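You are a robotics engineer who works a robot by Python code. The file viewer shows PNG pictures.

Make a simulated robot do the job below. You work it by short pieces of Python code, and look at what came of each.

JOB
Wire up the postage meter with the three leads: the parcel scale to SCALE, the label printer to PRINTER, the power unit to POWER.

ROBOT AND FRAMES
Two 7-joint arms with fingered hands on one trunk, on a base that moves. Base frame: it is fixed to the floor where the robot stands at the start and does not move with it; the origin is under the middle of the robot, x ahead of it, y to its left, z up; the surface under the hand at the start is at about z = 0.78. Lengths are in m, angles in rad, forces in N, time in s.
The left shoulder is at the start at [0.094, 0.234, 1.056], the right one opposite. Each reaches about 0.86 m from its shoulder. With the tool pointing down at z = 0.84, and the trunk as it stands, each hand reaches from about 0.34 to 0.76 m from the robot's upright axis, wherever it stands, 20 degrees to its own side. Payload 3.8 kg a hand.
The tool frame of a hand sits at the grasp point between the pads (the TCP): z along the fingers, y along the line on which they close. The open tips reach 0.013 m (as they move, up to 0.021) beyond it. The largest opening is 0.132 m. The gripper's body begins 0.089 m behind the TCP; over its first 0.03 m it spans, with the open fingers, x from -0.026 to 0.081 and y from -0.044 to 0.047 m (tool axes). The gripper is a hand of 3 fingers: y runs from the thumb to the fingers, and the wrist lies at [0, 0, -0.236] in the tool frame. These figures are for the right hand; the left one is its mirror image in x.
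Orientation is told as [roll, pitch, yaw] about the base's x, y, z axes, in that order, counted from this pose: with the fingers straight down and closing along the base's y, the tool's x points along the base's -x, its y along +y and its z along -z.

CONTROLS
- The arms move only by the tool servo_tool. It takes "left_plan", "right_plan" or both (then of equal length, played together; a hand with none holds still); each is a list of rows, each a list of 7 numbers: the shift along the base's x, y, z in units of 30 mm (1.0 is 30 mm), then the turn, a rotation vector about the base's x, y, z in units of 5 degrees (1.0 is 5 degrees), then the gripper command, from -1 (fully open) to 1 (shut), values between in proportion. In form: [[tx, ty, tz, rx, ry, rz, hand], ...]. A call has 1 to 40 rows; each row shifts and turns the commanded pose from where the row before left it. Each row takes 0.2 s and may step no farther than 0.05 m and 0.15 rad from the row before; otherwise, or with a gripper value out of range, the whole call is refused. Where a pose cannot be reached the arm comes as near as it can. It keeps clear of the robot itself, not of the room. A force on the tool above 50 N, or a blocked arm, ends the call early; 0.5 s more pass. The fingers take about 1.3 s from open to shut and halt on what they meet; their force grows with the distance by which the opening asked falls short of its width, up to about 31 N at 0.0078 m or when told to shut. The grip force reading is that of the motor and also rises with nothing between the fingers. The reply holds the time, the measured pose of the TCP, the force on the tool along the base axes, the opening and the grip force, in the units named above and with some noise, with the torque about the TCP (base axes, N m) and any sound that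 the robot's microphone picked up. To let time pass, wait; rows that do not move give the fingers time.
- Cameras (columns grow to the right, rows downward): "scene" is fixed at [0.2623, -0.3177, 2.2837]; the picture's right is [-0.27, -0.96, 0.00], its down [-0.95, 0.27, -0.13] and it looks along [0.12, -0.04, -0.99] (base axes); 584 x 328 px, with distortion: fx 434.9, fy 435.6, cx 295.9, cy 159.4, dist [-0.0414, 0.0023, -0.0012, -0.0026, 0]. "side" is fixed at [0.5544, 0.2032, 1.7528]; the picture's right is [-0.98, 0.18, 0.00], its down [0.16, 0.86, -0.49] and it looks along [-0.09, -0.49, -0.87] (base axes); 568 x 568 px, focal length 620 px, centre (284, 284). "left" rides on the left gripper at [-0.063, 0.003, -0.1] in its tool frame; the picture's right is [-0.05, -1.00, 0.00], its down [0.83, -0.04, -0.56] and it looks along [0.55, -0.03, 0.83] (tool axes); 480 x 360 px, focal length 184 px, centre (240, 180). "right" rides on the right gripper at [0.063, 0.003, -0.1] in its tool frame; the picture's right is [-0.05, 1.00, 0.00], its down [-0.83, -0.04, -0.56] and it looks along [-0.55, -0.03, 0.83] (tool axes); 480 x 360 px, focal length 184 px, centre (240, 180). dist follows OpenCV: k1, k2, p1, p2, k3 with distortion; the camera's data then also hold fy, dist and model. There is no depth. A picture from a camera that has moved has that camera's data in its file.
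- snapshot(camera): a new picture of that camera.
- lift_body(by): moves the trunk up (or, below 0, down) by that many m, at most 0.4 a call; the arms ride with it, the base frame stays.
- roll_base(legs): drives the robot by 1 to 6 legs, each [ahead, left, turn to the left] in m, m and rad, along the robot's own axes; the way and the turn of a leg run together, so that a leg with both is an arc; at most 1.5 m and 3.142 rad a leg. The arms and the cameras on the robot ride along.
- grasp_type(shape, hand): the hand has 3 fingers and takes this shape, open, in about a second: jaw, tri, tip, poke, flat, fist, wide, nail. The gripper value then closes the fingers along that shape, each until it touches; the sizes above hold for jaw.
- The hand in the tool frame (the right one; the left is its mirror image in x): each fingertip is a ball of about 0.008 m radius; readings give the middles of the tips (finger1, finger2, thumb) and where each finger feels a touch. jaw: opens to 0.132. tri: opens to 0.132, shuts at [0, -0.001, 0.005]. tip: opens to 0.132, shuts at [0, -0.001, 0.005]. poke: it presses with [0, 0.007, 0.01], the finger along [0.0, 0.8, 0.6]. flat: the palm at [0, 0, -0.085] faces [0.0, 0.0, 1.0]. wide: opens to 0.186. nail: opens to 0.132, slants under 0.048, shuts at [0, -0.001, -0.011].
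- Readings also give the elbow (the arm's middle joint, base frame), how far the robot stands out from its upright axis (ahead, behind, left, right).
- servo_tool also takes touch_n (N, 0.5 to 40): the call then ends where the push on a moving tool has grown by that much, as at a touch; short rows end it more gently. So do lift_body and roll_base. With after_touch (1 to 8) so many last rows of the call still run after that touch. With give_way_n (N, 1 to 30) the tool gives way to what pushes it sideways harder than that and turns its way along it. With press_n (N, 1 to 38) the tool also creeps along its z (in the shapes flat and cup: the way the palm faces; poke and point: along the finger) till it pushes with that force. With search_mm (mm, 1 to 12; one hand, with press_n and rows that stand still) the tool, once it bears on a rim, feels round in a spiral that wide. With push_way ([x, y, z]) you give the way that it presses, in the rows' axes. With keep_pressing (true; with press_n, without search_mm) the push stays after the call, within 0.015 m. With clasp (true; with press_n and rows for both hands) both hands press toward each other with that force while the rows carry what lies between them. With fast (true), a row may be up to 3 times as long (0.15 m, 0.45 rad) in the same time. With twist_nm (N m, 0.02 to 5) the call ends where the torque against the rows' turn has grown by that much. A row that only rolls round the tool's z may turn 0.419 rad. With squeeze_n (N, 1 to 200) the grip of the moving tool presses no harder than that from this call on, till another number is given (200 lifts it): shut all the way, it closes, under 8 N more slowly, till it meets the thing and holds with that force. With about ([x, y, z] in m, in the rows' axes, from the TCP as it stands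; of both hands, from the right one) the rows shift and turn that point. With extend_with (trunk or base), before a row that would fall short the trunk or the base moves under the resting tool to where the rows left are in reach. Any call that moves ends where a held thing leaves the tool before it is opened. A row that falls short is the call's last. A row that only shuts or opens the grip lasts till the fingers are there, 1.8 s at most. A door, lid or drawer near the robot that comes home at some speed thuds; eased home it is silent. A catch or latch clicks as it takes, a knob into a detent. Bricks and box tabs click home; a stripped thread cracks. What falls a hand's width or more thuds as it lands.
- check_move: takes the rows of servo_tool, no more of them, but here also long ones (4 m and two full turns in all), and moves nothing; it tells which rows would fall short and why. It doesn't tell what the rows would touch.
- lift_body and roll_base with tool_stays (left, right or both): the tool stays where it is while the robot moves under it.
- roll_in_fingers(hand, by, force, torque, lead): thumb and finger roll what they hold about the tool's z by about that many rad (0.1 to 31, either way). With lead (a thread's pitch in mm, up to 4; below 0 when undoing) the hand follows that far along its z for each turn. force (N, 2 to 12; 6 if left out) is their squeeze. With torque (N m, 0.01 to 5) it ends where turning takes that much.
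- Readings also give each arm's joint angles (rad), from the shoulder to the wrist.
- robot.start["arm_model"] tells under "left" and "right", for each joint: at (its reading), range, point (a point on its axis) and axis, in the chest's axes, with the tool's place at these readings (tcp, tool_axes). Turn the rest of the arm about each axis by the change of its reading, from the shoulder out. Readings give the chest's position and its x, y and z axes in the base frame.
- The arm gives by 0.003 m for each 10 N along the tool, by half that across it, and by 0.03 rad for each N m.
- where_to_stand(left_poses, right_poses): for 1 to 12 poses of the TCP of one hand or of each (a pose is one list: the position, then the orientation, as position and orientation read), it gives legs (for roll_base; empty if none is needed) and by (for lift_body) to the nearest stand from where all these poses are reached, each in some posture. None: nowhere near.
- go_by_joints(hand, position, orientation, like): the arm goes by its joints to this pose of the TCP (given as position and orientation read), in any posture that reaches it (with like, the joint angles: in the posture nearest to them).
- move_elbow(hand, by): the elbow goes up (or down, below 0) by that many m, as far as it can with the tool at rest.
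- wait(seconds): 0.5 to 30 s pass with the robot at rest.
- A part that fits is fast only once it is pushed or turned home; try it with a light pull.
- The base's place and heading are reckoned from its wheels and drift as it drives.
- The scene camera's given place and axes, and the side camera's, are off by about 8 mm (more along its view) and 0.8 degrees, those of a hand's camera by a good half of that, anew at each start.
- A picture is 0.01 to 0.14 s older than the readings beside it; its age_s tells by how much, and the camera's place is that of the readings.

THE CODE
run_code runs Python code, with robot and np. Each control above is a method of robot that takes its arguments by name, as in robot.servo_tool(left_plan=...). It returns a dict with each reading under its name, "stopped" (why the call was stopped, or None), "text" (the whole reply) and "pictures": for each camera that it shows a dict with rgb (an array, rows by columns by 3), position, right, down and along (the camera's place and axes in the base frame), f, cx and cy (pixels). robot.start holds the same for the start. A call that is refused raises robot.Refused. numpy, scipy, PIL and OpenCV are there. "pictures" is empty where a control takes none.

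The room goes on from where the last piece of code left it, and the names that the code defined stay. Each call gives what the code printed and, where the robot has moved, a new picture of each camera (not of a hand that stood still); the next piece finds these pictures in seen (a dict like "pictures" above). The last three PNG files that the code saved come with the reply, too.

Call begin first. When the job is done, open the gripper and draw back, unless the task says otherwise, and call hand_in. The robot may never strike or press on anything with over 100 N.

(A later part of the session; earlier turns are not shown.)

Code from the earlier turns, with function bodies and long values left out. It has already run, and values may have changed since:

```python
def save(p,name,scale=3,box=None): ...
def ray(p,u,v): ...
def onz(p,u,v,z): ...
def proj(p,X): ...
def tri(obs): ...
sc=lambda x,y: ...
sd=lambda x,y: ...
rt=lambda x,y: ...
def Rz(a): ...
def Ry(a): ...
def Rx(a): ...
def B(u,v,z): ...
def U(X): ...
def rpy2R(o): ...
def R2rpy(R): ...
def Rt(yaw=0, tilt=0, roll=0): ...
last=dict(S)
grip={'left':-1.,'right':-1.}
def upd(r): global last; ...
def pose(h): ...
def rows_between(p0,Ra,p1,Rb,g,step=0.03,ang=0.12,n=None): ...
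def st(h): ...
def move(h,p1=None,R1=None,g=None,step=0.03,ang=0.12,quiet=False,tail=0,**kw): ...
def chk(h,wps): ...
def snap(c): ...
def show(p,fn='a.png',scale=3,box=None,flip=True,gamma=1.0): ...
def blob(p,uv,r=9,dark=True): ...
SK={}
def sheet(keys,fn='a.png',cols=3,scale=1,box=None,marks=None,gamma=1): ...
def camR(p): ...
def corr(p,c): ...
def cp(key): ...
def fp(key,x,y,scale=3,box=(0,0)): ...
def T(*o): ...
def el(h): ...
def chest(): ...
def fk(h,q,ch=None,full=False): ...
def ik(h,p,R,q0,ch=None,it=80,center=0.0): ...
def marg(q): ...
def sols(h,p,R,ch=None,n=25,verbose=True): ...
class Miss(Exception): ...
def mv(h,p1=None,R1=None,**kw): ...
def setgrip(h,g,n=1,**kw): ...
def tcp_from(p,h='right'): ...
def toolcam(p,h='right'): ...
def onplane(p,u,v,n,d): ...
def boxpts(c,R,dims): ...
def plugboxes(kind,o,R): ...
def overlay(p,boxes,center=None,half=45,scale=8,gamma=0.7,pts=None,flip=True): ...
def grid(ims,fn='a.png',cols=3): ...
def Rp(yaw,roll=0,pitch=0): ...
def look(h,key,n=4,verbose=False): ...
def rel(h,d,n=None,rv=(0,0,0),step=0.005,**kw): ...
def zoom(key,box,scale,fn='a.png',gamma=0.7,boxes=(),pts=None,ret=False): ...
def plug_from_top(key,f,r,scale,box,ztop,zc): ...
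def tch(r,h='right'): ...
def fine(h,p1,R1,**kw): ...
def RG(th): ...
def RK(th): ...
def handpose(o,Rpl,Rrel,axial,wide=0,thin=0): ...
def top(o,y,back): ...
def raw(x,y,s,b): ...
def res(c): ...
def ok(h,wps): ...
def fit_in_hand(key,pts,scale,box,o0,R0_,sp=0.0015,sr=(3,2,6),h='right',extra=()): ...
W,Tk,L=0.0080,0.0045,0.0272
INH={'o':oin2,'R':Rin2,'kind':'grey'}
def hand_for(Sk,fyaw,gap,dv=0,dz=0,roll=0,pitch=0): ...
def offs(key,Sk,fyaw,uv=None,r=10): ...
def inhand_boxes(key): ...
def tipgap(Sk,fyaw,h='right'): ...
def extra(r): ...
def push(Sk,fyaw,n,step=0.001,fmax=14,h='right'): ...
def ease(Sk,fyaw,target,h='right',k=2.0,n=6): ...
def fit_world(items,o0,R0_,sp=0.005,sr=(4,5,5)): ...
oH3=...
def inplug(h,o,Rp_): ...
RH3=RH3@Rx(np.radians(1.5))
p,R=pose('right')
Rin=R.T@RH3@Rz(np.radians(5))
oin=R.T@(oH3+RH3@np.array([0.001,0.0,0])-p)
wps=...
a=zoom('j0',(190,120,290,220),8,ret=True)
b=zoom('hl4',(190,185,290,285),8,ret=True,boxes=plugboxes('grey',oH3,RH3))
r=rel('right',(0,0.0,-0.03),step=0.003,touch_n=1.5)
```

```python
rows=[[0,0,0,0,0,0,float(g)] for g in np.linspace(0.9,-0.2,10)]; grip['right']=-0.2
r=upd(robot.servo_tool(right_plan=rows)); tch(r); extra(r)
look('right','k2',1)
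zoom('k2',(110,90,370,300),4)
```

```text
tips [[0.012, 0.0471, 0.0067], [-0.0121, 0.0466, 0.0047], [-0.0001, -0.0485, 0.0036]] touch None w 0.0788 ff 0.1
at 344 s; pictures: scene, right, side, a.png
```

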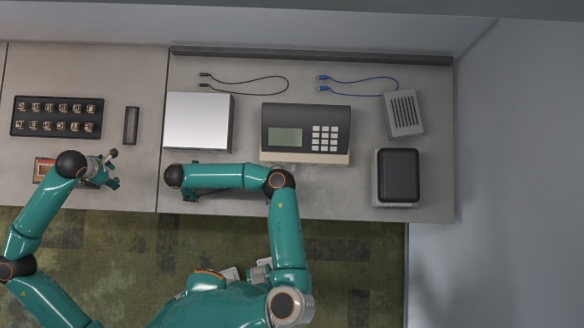

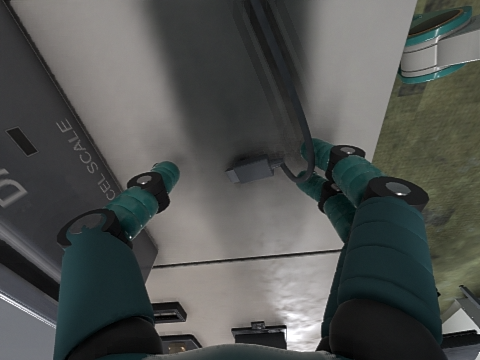

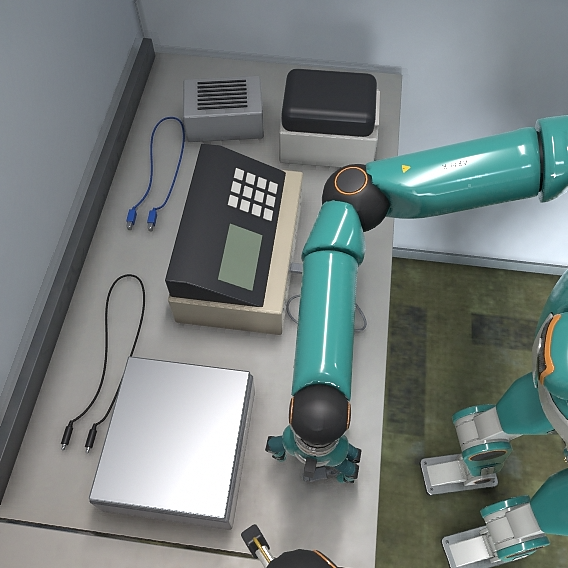

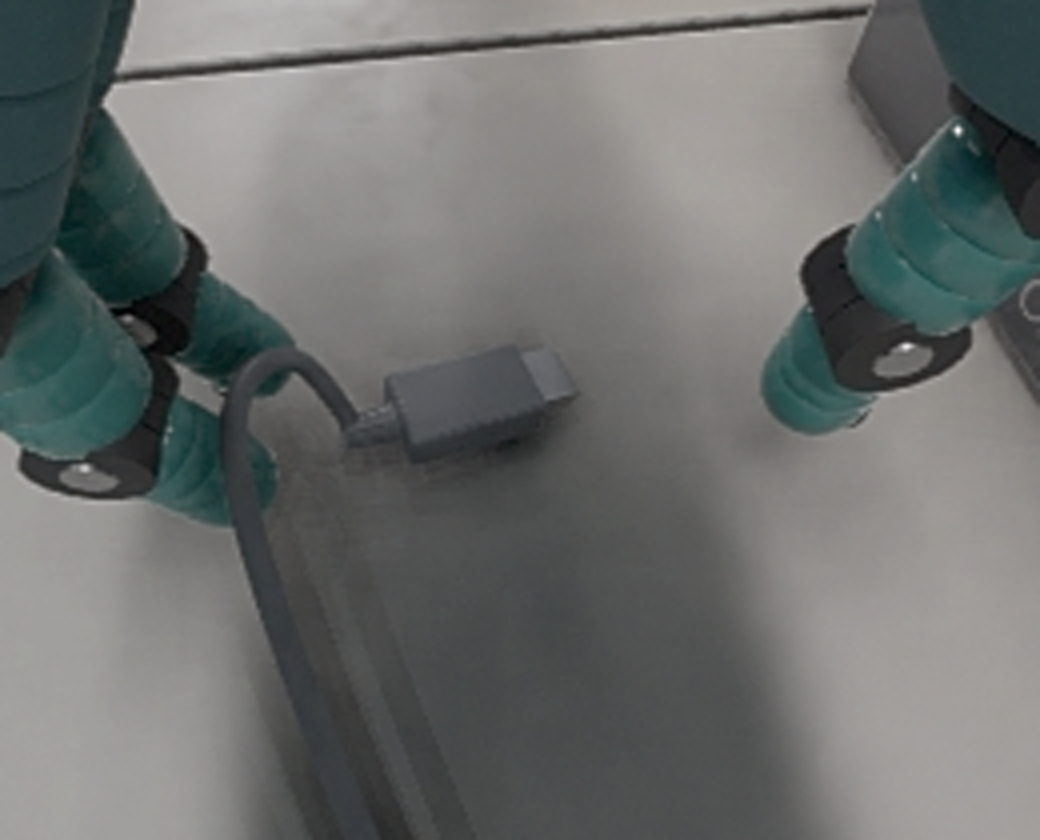

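```python
rel('right',(-0.025,0.002,0),step=0.003)
look('right','k3',1)
zoom('k3',(110,90,370,300),4)
```

```text
at 347 s; pictures: scene, right, side, a.png
```

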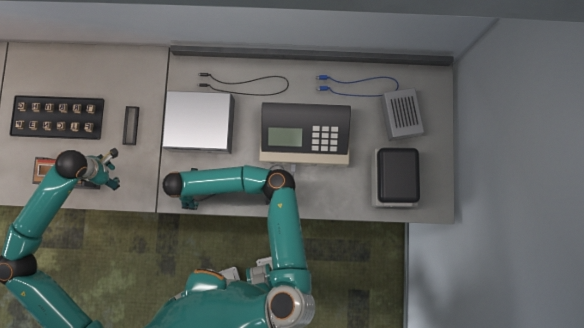

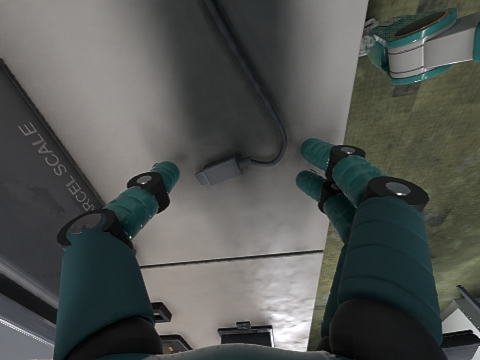

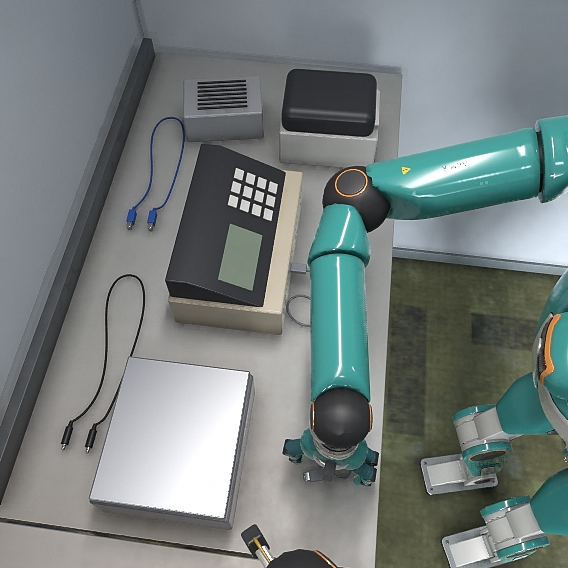

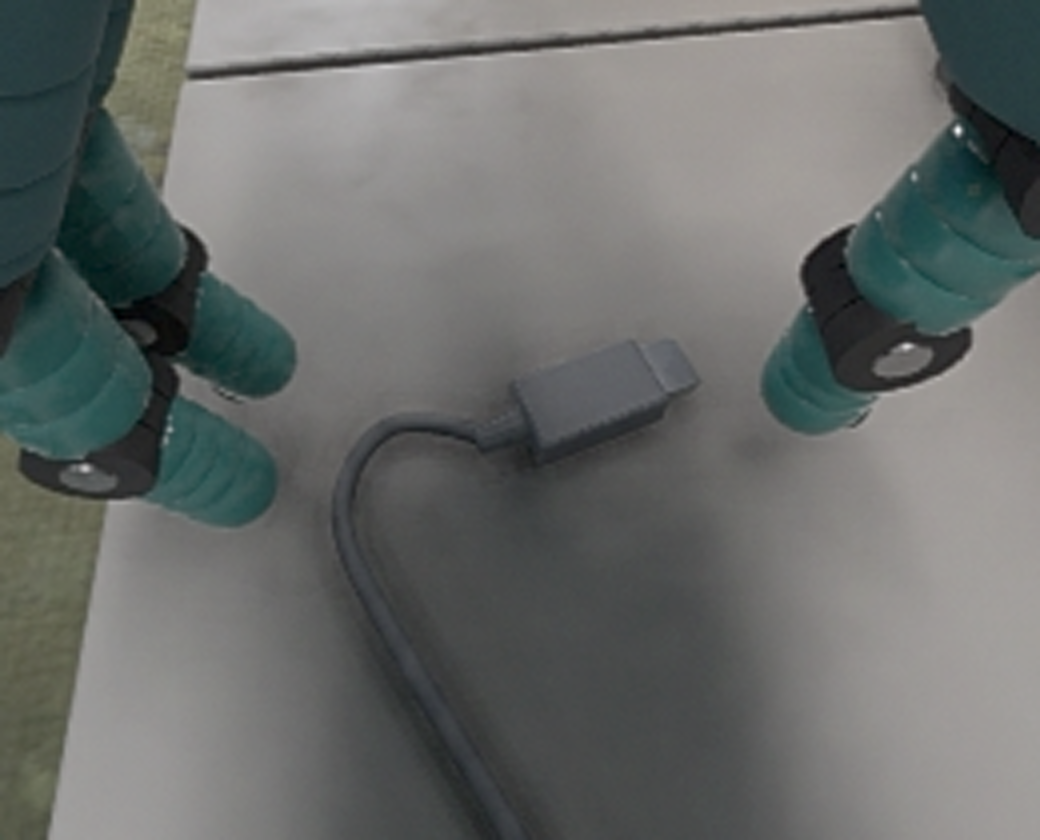

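```python
o,yaw=plug_from_top('k3',(650,368),(523,407),4,(110,90),0.789,0.7845)
rel('right',(0,0,0.03),step=0.008)
tgt=o-Rp(yaw)[:,0]*0.0175; tgt[2]=0.83
mv('right',tgt,Rt(yaw,0),g=0.5,ang=0.1,tail=2); el('right')
tgt[2]=0.808; fine('right',tgt,Rt(yaw,0),step=0.006)
look('right','k4',1)
zoom('k4',(190,140,290,240),8,boxes=plugboxes('grey',o,Rp(yaw)))
```

```text
front [0.4512 0.1453 0.789 ] rear [0.4249 0.1401 0.789 ] len 0.0268 yaw 11.3
right uvz [0.4345 0.1433 0.829 ] rpy [-0.2  0.  11.5] F(uvz) [0.4 0.3 0.3] w 0.0329 ff 0.1 stop None
right elbow [ 0.4231 -0.1563  1.0636] [1.445, 0.49, -1.154, 1.564, 1.255, -1.611, -0.136]
right uvz [0.4341 0.1408 0.8081] rpy [ 0.1  0.1 11.2] F(uvz) [-0.6 -0.5  0. ] w 0.0329 ff 0.1 stop None
at 353 s; pictures: scene, right, side, a.png
```

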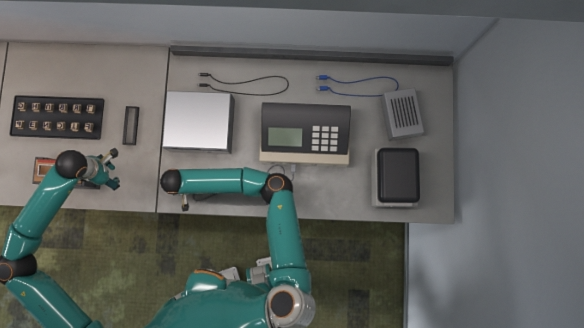

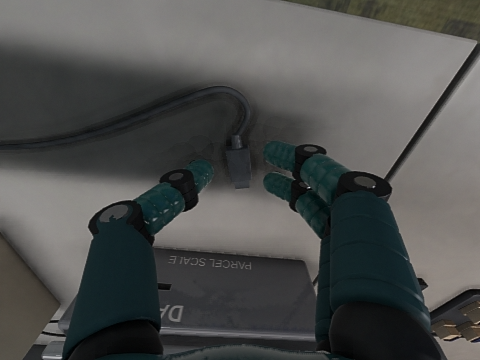

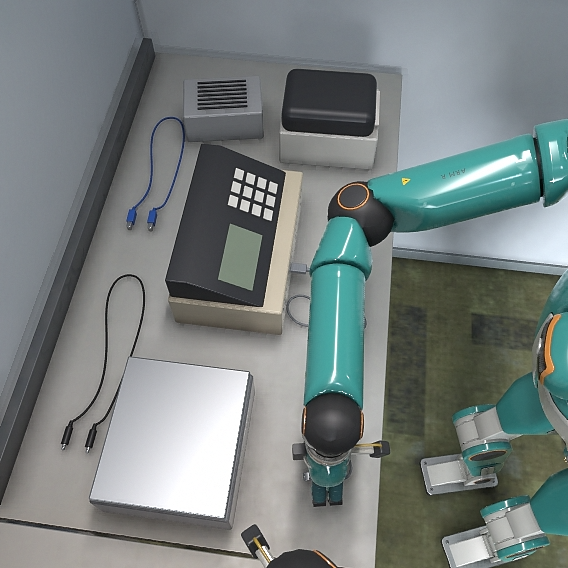

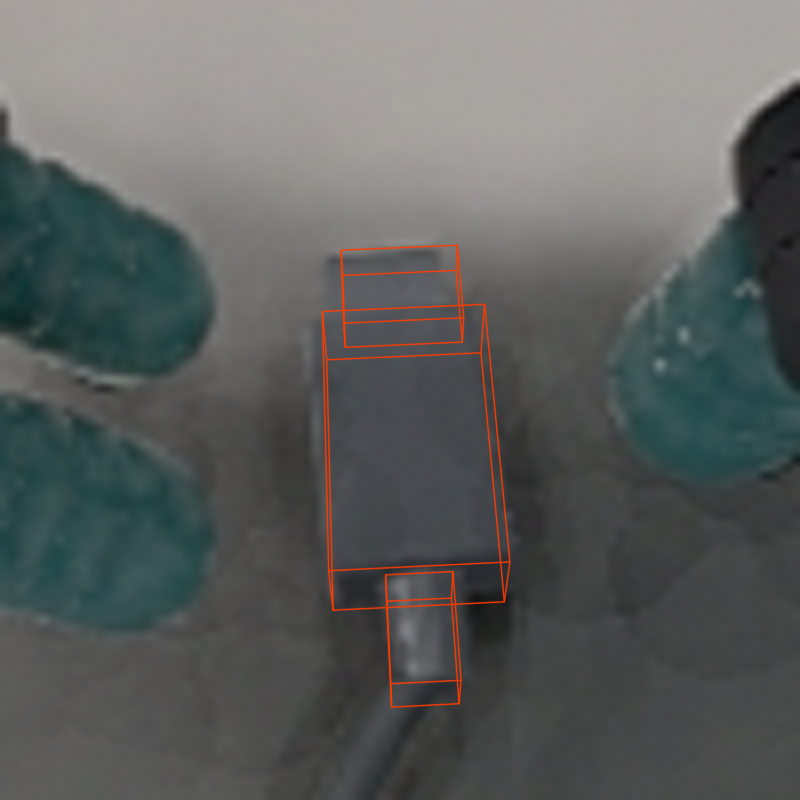

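```python
o,yaw=plug_from_top('k4',(393,310),(414,567),8,(190,140),0.789,0.7845)
tgt=o-Rp(yaw)[:,0]*0.0175; tgt[2]=0.800
fine('right',tgt,Rt(yaw,0,-1.5),step=0.004,g=0.6)
r=rel('right',(0,0,-0.010),step=0.001,touch_n=4); st('right'); tch(r)
r=upd(robot.servo_tool(right_plan=[[0,0,0,0,0,0,0.6]]*6,press_n=5)); st('right'); tch(r)
look('right','k5',1); print(inplug('right',o,Rp(yaw,180)))
r=setgrip('right',1.0,2,squeeze_n=10); r=upd(robot.wait(seconds=2)); st('right'); tch(r)
look('right','k6',1)
sheet(['k5','k6'],'a.png',2,7,(190,130,290,230),gamma=0.7)
```

```text
front [0.4508 0.1463 0.789 ] rear [0.4241 0.1404 0.789 ] len 0.0274 yaw 12.5
right uvz [0.4344 0.1424 0.7986] rpy [-1.2 -0.1 12.4] F(uvz) [-0.3  0.5  0. ] w 0.0248 ff 0.1 stop None
right uvz [0.4343 0.1426 0.7941] rpy [-1.1 -0.1 12.4] F(uvz) [0.3 0.4 0.8] w 0.0265 ff 0.0 stop stopped in row 8 (right hand): the force on the tool changed by as much as was asked; the commanded pose now lies on the row's line, as far along as the tool got
tips [[0.0129, 0.0201, 0.0054], [-0.0119, 0.0202, 0.0055], [0.0, -0.0218, 0.005]] touch [[0.0111, 0.0198, 0.0139], None, None] w 0.0265 ff 0.0
right uvz [0.4334 0.1433 0.7956] rpy [-0.9  0.  12.4] F(uvz) [-0.   0.7  5.1] w 0.0265 ff 0.1 stop None
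tips [[0.0129, 0.0201, 0.0054], [-0.0119, 0.0202, 0.0055], [0.0, -0.0218, 0.005]] touch [[0.0102, 0.02, 0.0143], None, None] w 0.0265 ff 0.1
[array([-30. , -21. ,  -4.8]), array([ -5.2, -21.1,  -4.7]), array([-17.2,  20.9,  -5.8])]
right uvz [0.4334 0.1435 0.7954] rpy [-1.1  0.  12.6] F(uvz) [-0.5  1.4  3.7] w 0.0126 ff 10.4 stop None
tips [[0.0119, 0.0138, 0.0052], [-0.0125, 0.0145, 0.0047], [-0.0006, -0.0134, 0.003]] touch [[0.0082, 0.0099, 0.0062], [-0.0111, 0.0112, 0.0081], [-0.0016, -0.007, 0.0047]] w 0.0126 ff 10.4
at 362 s; pictures: scene, right, side, a.png
```

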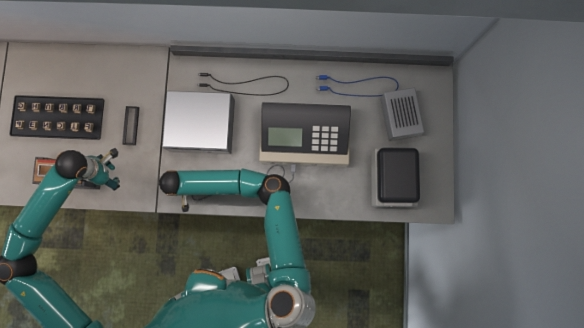

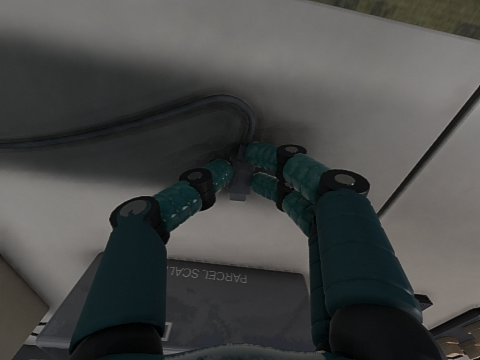

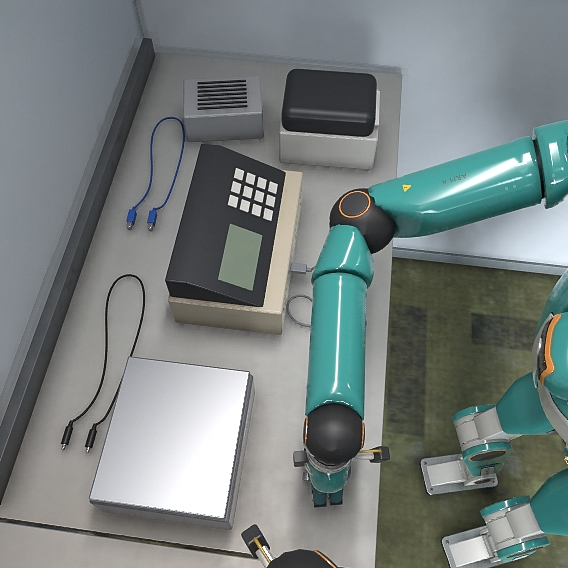

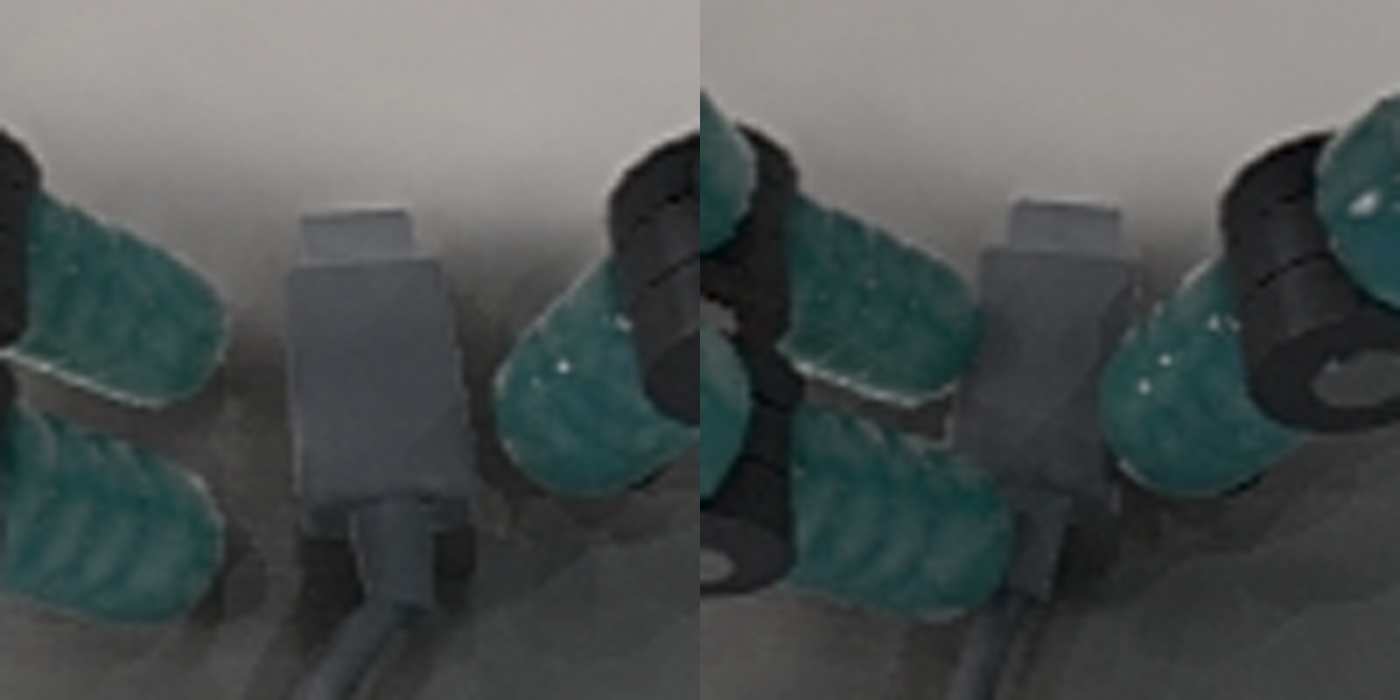

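```python
r=rel('right',(0,0,0.012),step=0.003); tch(r)
look('right','k7',1)
r=upd(robot.wait(seconds=2)); tch(r)
r=rel('right',(0.0,-0.01,0.025),step=0.005); tch(r)
look('right','k8',2); 
sheet(['k7','k8'],'a.png',2,7,(190,130,290,230),gamma=0.6)
```

```text
tips [[0.0119, 0.0138, 0.0052], [-0.0125, 0.0145, 0.0047], [0.0003, -0.014, 0.004]] touch [[0.0079, 0.0104, 0.0065], [-0.0114, 0.0084, 0.0061], [-0.0007, -0.0067, 0.0057]] w 0.0114 ff 7.1
tips [[0.0119, 0.0138, 0.0052], [-0.0125, 0.0145, 0.0047], [0.0003, -0.014, 0.004]] touch [[0.0077, 0.0104, 0.0064], [-0.0112, 0.009, 0.0058], [-0.0015, -0.0067, 0.0059]] w 0.0114 ff 6.9
tips [[0.0119, 0.0138, 0.0052], [-0.0125, 0.0145, 0.0047], [0.0003, -0.014, 0.004]] touch [[0.0082, 0.0102, 0.0066], [-0.0111, 0.0087, 0.0051], [-0.0011, -0.007, 0.0056]] w 0.0114 ff 7.2
at 368 s; pictures: scene, right, side, a.png
```

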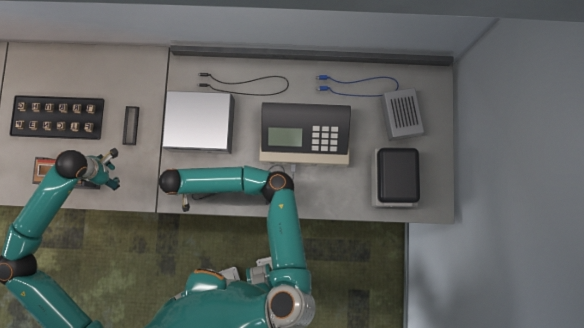

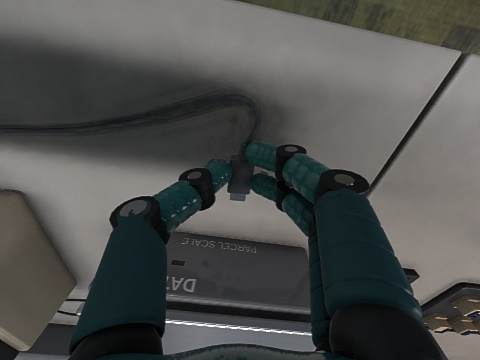

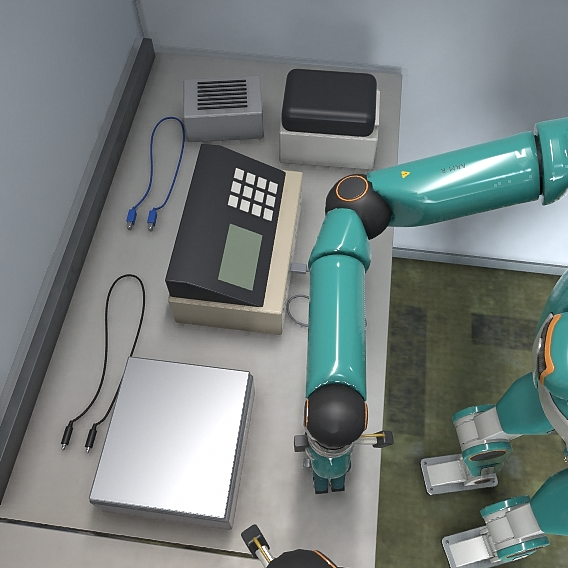

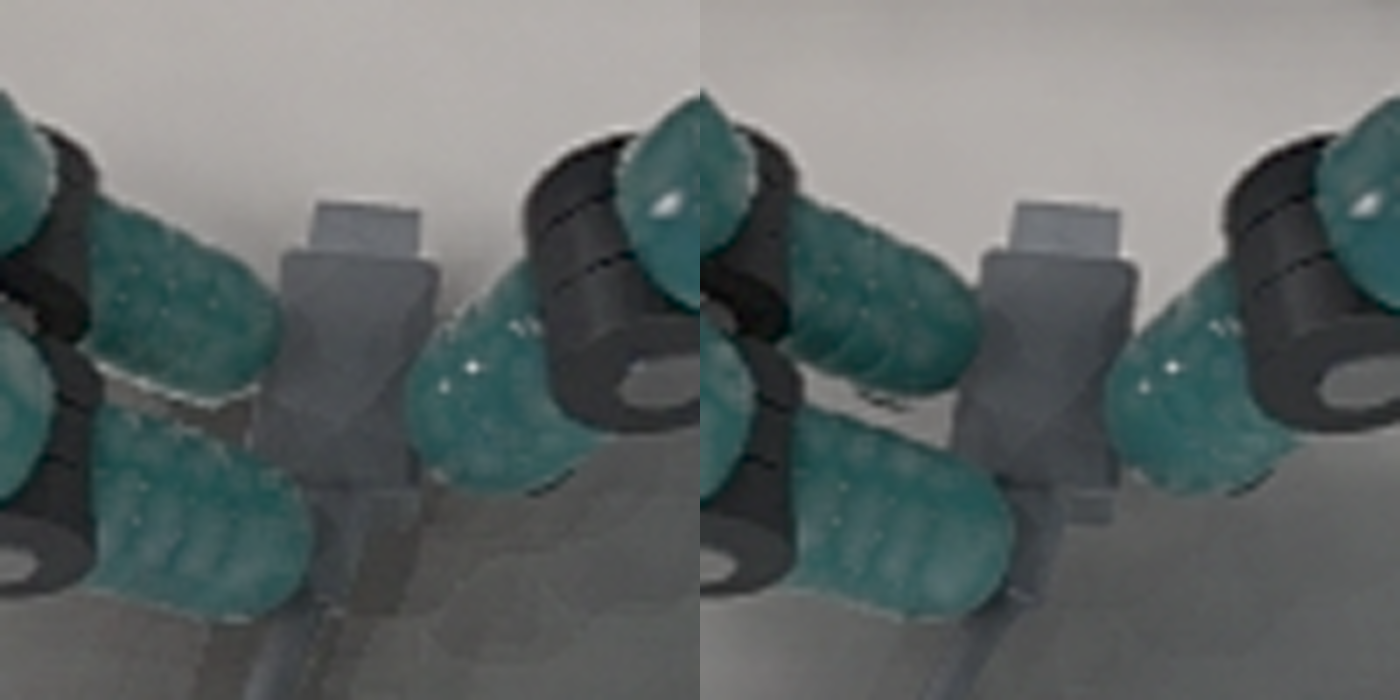

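```python
Rin0=RK(0).T@Rz(np.radians(8)); 
Rin0=np.array([[-1,0,0],[0,-1,0],[0,0,1.]])@Rz(np.radians(8)); oin0=np.array([-0.019,-0.001,0.0105])
pts=[((0,-W+.0003,-Tk),(283,251)),((0,W-.0003,-Tk),(438,261)),((-L,W,-Tk+.0005),(417,488)),((-L,W,Tk),(412,524)),((0.008,-0.006,-0.002),(316,203)),((0.008,0.006,-0.002),(422,209))]
oin2,Rin2=fit_in_hand('k8',pts,7,(190,130),oin0,Rin0,sp=np.array([0.003,0.003,0.0006]),sr=(2,1.5,6))
INH.update(o=oin2,R=Rin2); print(oin2)
Sk=SK['DATA'].copy(); print(U(Sk)); Sk=B(0.5574,0.0898,0.8195)
mv('right',*hand_for(Sk,-0.2,0.035),step=0.012); el('right')
look('right','j1',1); d=offs('j1',Sk,0)
mv('right',*hand_for(Sk,-0.2,0.016),step=0.008)
look('right','j2',1); d=offs('j2',Sk,0); tch(last)
a=zoom('j1',(200,110,280,210),8,ret=True,boxes=inhand_boxes('j1'),pts=[Sk]); b=zoom('j2',(200,110,280,210),8,ret=True,pts=[Sk]); grid([a,b],'a.png',2)
```

```text
do [-0.0013  0.0005  0.0004] dr [-0.8 -0.2  0.8] res [-0.7  0.8  0.6  0.7  0.1 -0.1 -0.3 -0.7  0.3 -0.2 -0.  -0.4]
[-0.0203 -0.0005  0.0109]
[0.5567 0.0898 0.8195]
right uvz [0.4937 0.0887 0.8287] rpy [ 1.  -0.6  8.7] F(uvz) [0.7 0.  0.6] w 0.0114 ff 6.8 stop None
right elbow [ 0.4338 -0.2108  1.0676] [1.391, 0.648, -1.1, 1.562, 1.265, -1.578, -0.257]
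socket seen [0.5574 0.0896 0.8196] socket-tip (gap,left,up) mm [35.1 -1.7  1.2] plug rpy [-0.  -0.1 -0.2]
right uvz [0.5112 0.0861 0.831 ] rpy [ 0.9 -0.3  8.8] F(uvz) [-0.2 -0.1 -0.5] w 0.0114 ff 6.5 stop None
socket seen [0.5574 0.0903 0.8188] socket-tip (gap,left,up) mm [16.6  1.4 -1.1] plug rpy [-0.  -0.1 -0.2]
tips [[0.0119, 0.0138, 0.0052], [-0.0125, 0.0145, 0.0047], [0.0003, -0.014, 0.004]] touch [[0.0064, 0.0099, 0.0067], [-0.0111, 0.0079, 0.0054], [-0.0007, -0.0079, 0.0064]] w 0.0114 ff 6.5
at 372 s; pictures: scene, right, side, a.png
```

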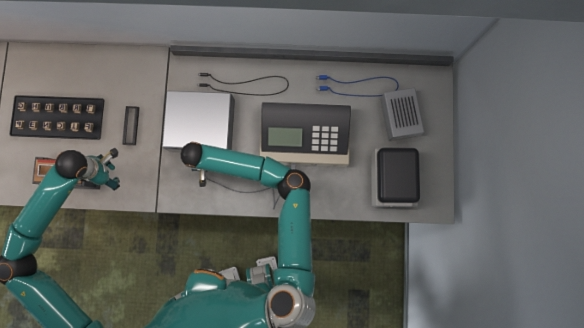

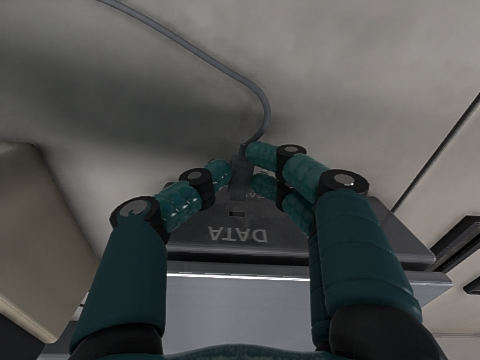

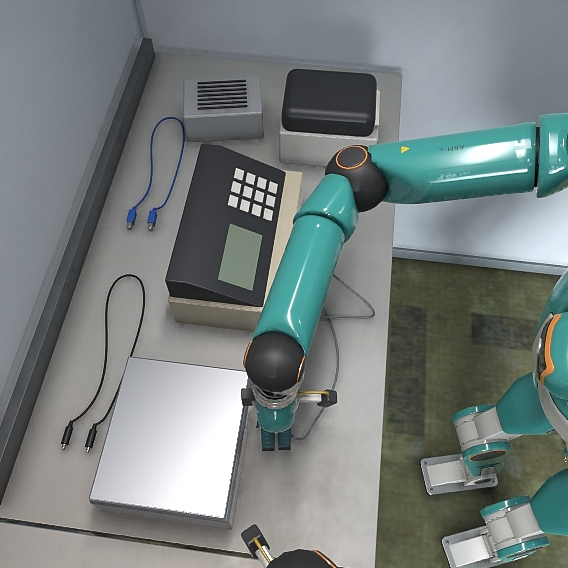

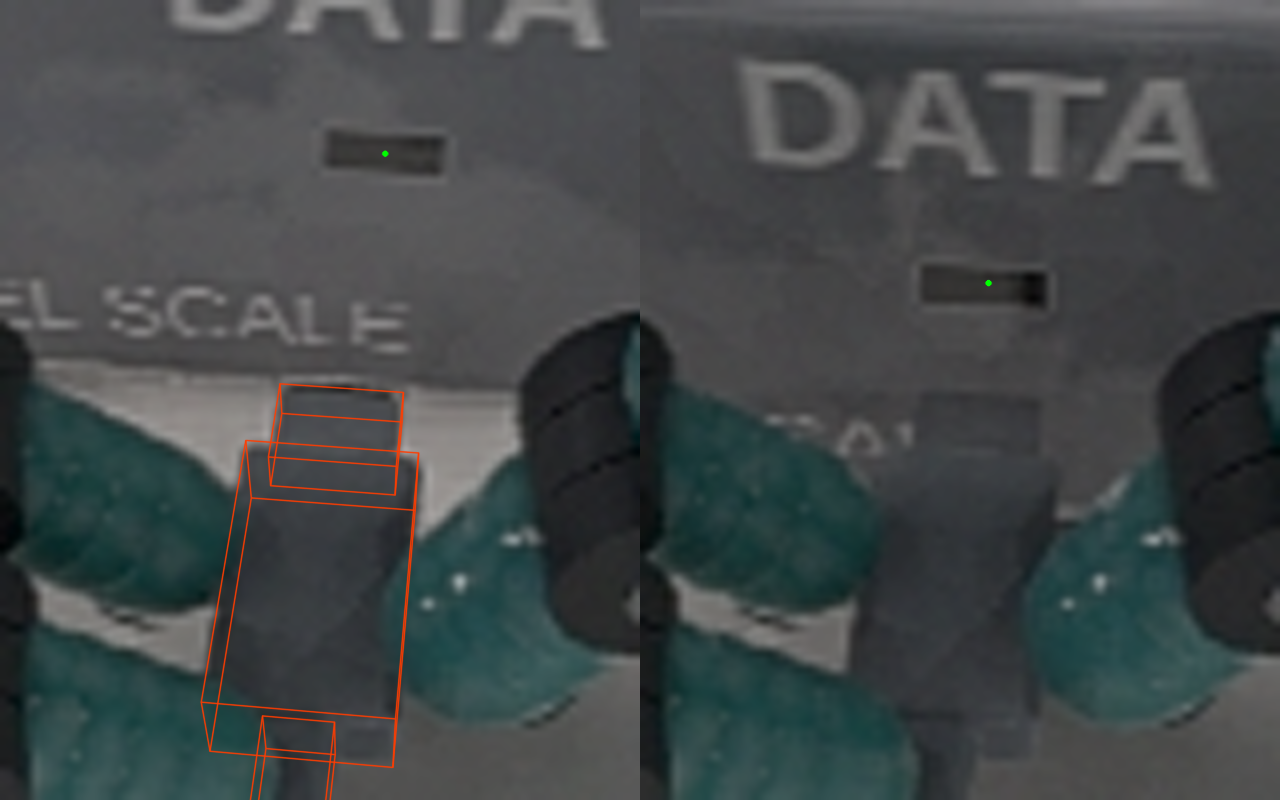

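```python
rel('right',d*[1,1,0.6]-[0.0045,0,0],step=0.003,touch_n=2)
look('right','j3',2); d=offs('j3',Sk,0,r=11)
a=zoom('j3',(205,135,275,205),10,ret=True,gamma=0.55); b=zoom('j3',(205,135,275,205),10,ret=True,boxes=inhand_boxes('j3'),pts=[Sk],gamma=0.55); grid([a,b],'a.png',2)
```

```text
socket seen [0.5574 0.0887 0.8173] socket-tip (gap,left,up) mm [ 4.8 -1.1 -1.5] plug rpy [-0.  -0.1 -0.1]
at 374 s; pictures: scene, right, side, a.png
```

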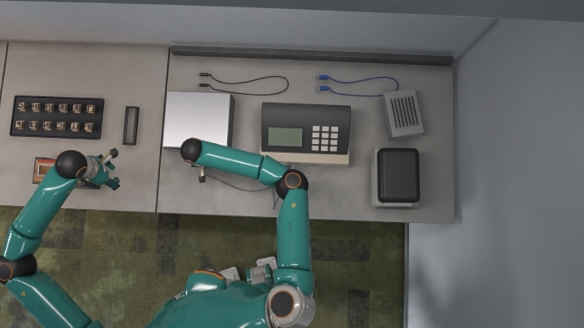

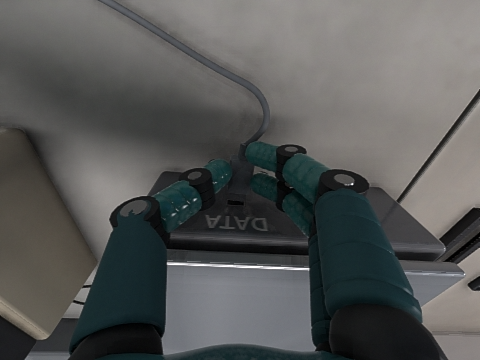

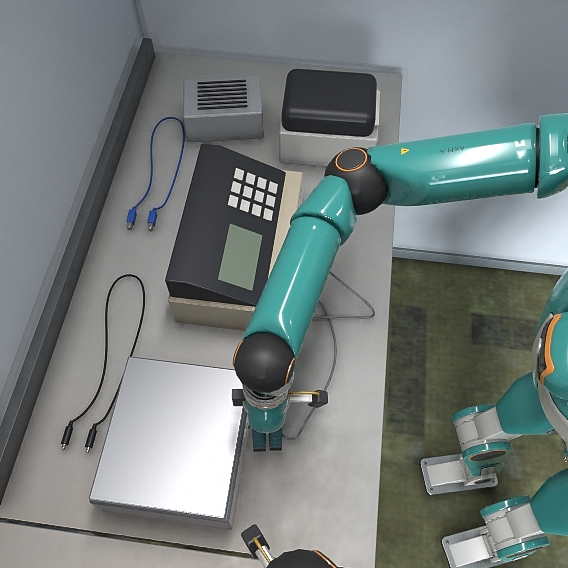

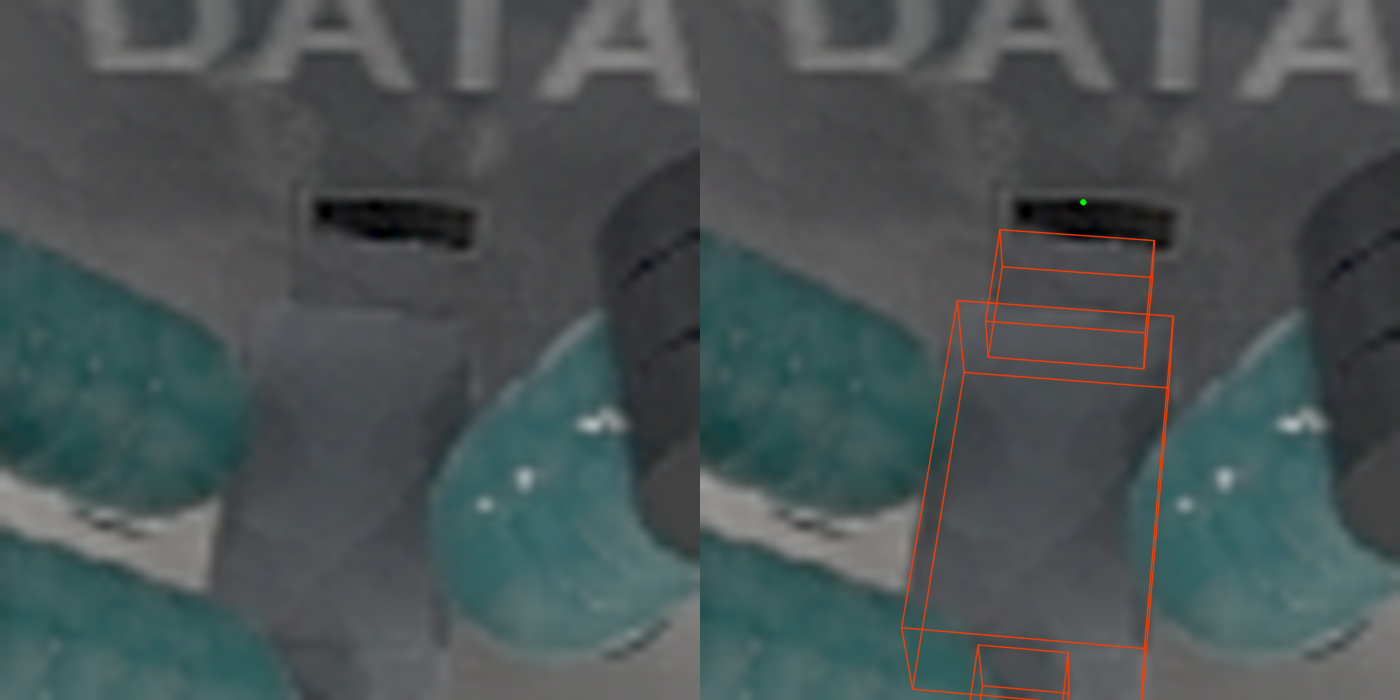

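```python
rel('right',(0,-0.0005,-0.0005)); tipgap(Sk,0)
r=rel('right',(0.012,0,0),step=0.0007,touch_n=2); print(r['stopped']); tipgap(Sk,0); tch(r); extra(r)
look('right','j4',2); zoom('j4',(205,135,275,205),10,gamma=0.55)
```

```text
tip in socket frame mm (depth,left,up) [-4.4  0.1  0.3] F [0.1 0.6 0.1] T [0.04 0.   0.  ]
stopped in row 7 (right hand): the force on the tool changed by as much as was asked; the commanded pose now lies on the row's line, as far along as the tool got
  tip in socket frame mm (depth,left,up) [-1.5 -0.5 -0. ] F [-1.1 -0.5 -0.6] T [ 0.   -0.01  0.01]
tips [[0.0122, 0.0102, 0.0028], [-0.0118, 0.0146, 0.0064], [0.0, -0.0121, 0.0037]] touch [[0.0112, 0.0072, 0.011], [-0.0106, 0.0103, 0.007], [-0.0007, -0.006, 0.007]] w 0.0106 ff 9.0
  >> ["stopped in row 7 (right hand): the force on the tool changed by as much as was asked; the commanded pose now lies on the row's line, as far along as the tool got"]
at 378 s; pictures: scene, side, a.png
```

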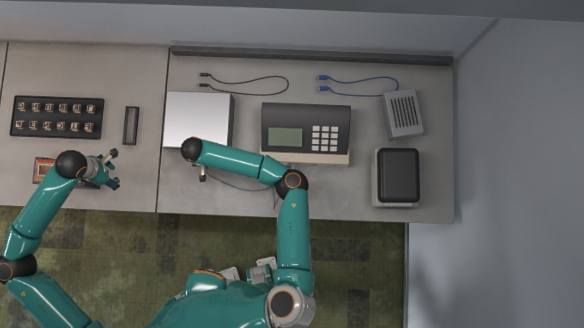

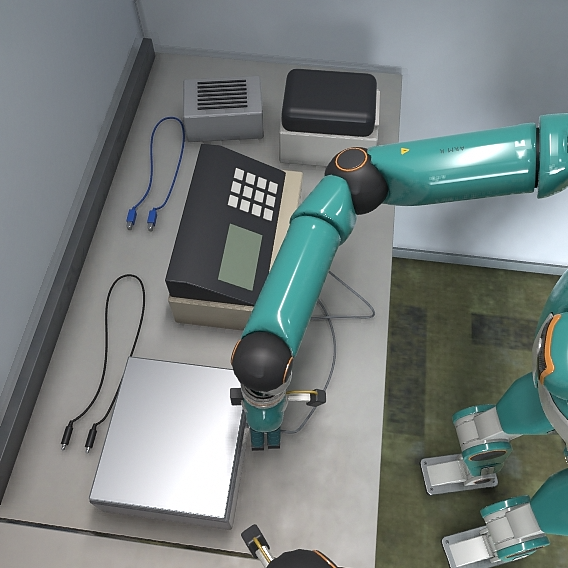

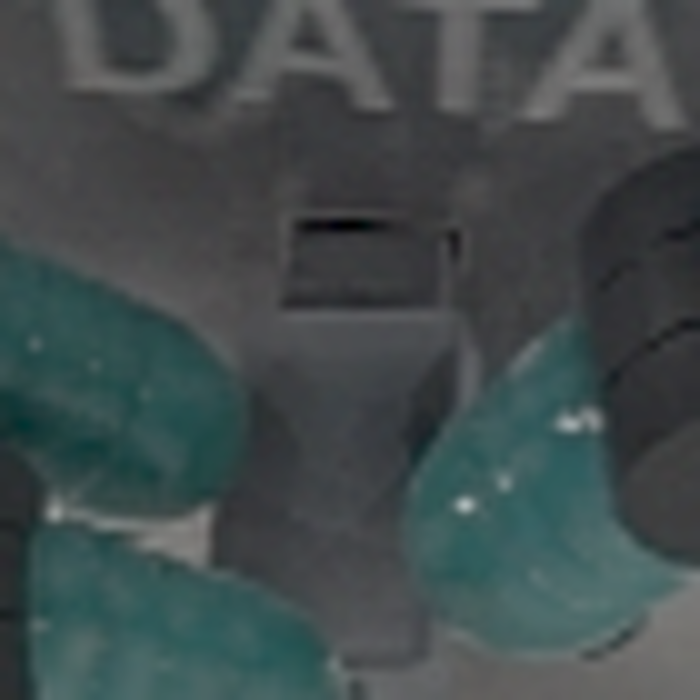

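```python
rel('right',(0,0,0.001)); ks=[]
for i in range(4):
    r=push(Sk,0,2,step=0.0006,fmax=5); tch(r); look('right','j5%d'%i,1); ks.append('j5%d'%i)
    if -last['right_ft_force'][0]>4.5 or r['right_gripper_width']<0.008: break
grid([zoom(k,(205,135,275,215),5,ret=True,gamma=0.55) for k in ks],'a.png',4)
```

```text
tip in socket frame mm (depth,left,up) [-0.8 -0.3  1.6] F [-0.9  0.4  0.1] T [-0.    0.01 -0.01]
  tip in socket frame mm (depth,left,up) [-1. -1.  2.] F [-0.2  0.3  0.8] T [ 0.01 -0.02 -0.01]
  >> ['stopped in row 3 (right hand): the held thing left the tool; the commanded pose is now the measured one']
tips [[0.0118, 0.0061, 0.005], [-0.012, 0.0055, 0.0045], [0.0, -0.0063, 0.0038]] touch None w 0.0 ff 8.4
at 381 s; pictures: scene, right, side, a.png
```

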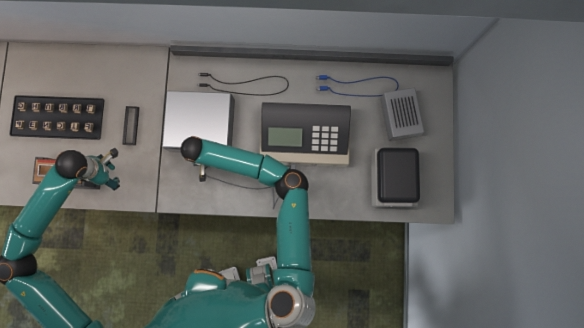

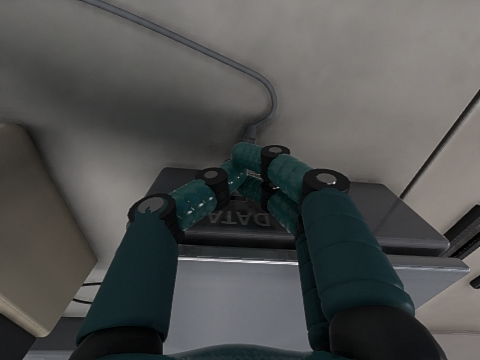

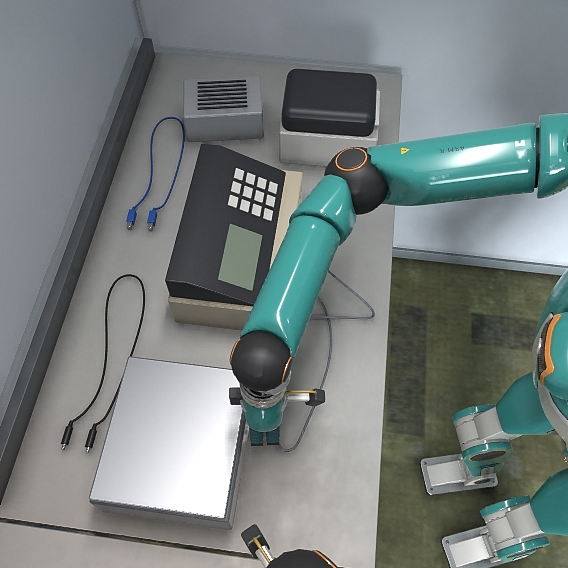

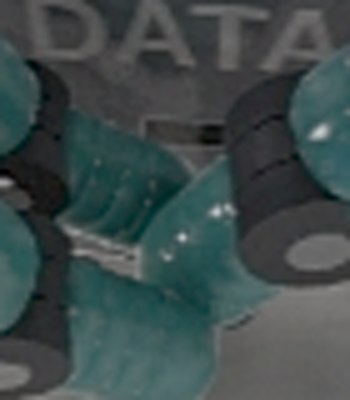

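```python
rel('right',(-0.025,0,0.005),step=0.006); setgrip('right',0.3,1)
look('right','k9',1); zoom('k9',(170,130,310,270),6,gamma=0.6)
```

```text
at 384 s; pictures: scene, right, side, a.png
```

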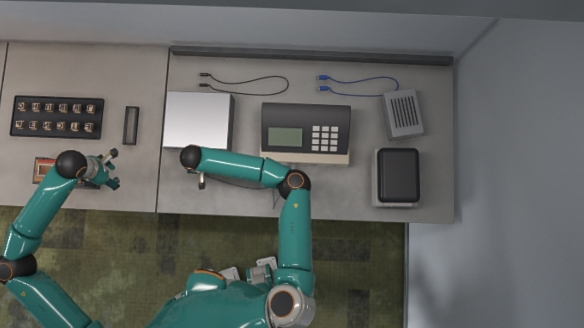

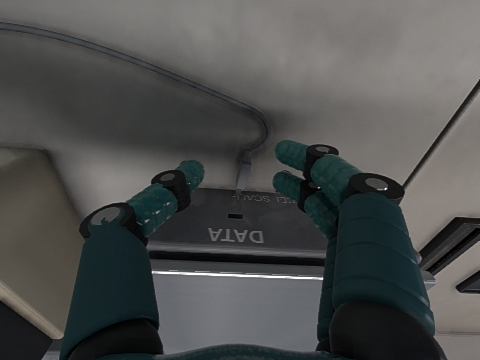

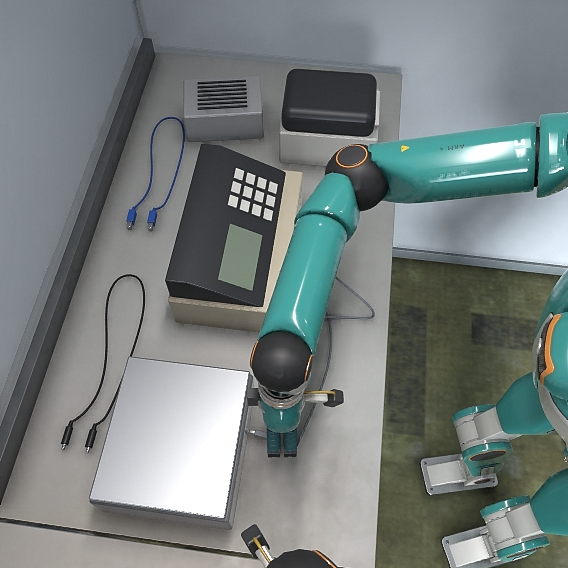

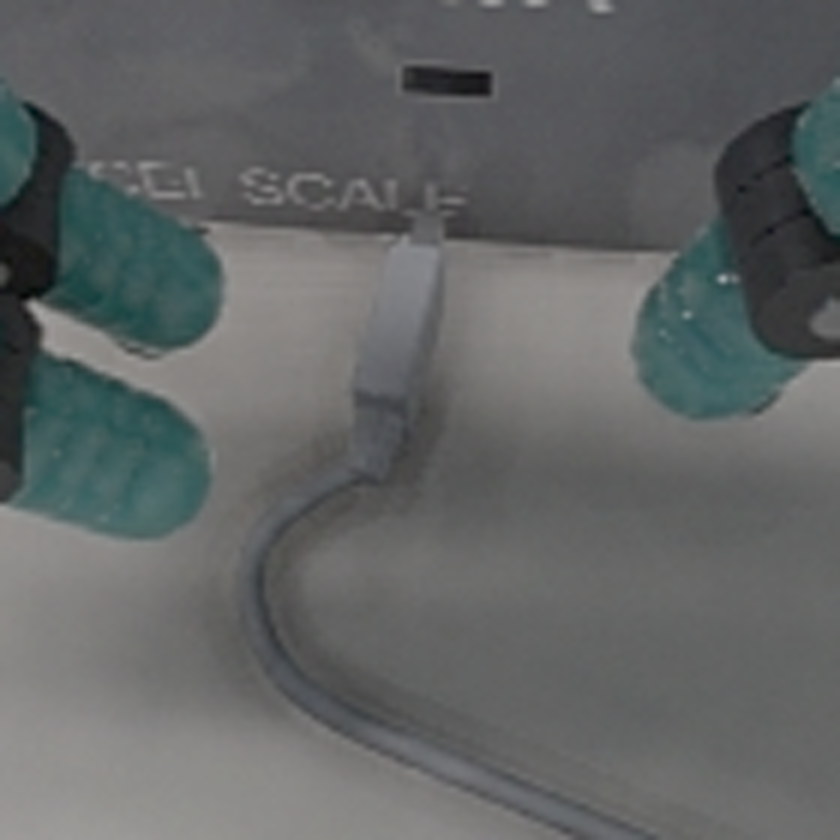

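```python
o,yaw=plug_from_top('k9',(415,246),(380,393),6,(170,130),0.796,0.788)
tgt=o-Rp(yaw)[:,0]*0.0205; tgt[2]=0.815
fine('right',tgt,Rt(yaw,3),g=0.6,step=0.006)
tgt[2]=0.7965
r=rel('right',U(tgt-pose('right')[0]),step=0.003,touch_n=2); st('right')
r=setgrip('right',1.0,2,squeeze_n=12); r=upd(robot.wait(seconds=1.5)); tch(r)
look('right','k10',1)
if r['right_gripper_width']>0.002 and r.get('right_touch') and all(r['right_touch']):
    rel('right',(-0.02,0,0.012),step=0.004)
    mv('right',B(0.455,0.11,0.812),Rt(45,3),step=0.015,ang=0.1)
    mv('right',B(0.445,0.135,0.808),Rt(88,3),step=0.015,ang=0.1); tch(last)
    r=rel('right',(0,0,-0.016),step=0.002,touch_n=1.5); st('right')
    r=setgrip('right',0.5,1)
    rel('right',(0,0,0.025),step=0.006)
look('right','k11',1)
grid([zoom(k,(180,130,300,250),6,ret=True,gamma=0.6) for k in('k10','k11')],'a.png',2)
```

```text
front [0.5429 0.0938 0.796 ] rear [0.516  0.0961 0.796 ] len 0.027 yaw -4.9
right uvz [0.5216 0.095  0.8158] rpy [ 0.2 -2.8 -4.8] F(uvz) [-0.9  1.1  0.6] w 0.0268 ff 0.1 stop None
right uvz [0.5222 0.0951 0.7944] rpy [ 0.2 -2.8 -4.8] F(uvz) [-0.2  1.3 -0.1] w 0.0267 ff 0.2 stop None
tips [[0.0117, 0.0082, 0.0042], [-0.0115, 0.0113, 0.0062], [-0.0003, -0.0106, 0.0044]] touch [[0.0099, 0.002, 0.0068], [-0.012, 0.0048, 0.0048], [-0.0001, -0.0056, 0.0052]] w 0.0023 ff 11.9
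right uvz [0.4549 0.1094 0.8128] rpy [-0.2 -3.2 45.2] F(uvz) [-0.3 -0.7  0.7] w 0.0024 ff 12.1 stop None
right uvz [0.4447 0.1358 0.8078] rpy [-0.2 -3.1 87.7] F(uvz) [ 0.3 -0.4  0. ] w 0.0024 ff 11.9 stop None
tips [[0.0117, 0.0082, 0.0042], [-0.0115, 0.0113, 0.0062], [-0.0003, -0.0106, 0.0044]] touch [[0.0094, 0.0016, 0.0056], [-0.0125, 0.0054, 0.0054], [-0.0002, -0.0049, 0.0049]] w 0.0024 ff 11.9
right uvz [0.4433 0.1351 0.7957] rpy [-0.2 -2.9 87.6] F(uvz) [ 0.3  1.5 -0.5] w 0.0026 ff 12.4 stop stopped in row 7 (right hand): the force on the tool changed by as much as was asked; the commanded pose now lies on the row's line, as far along as the tool got
at 402 s; pictures: scene, right, side, a.png
```

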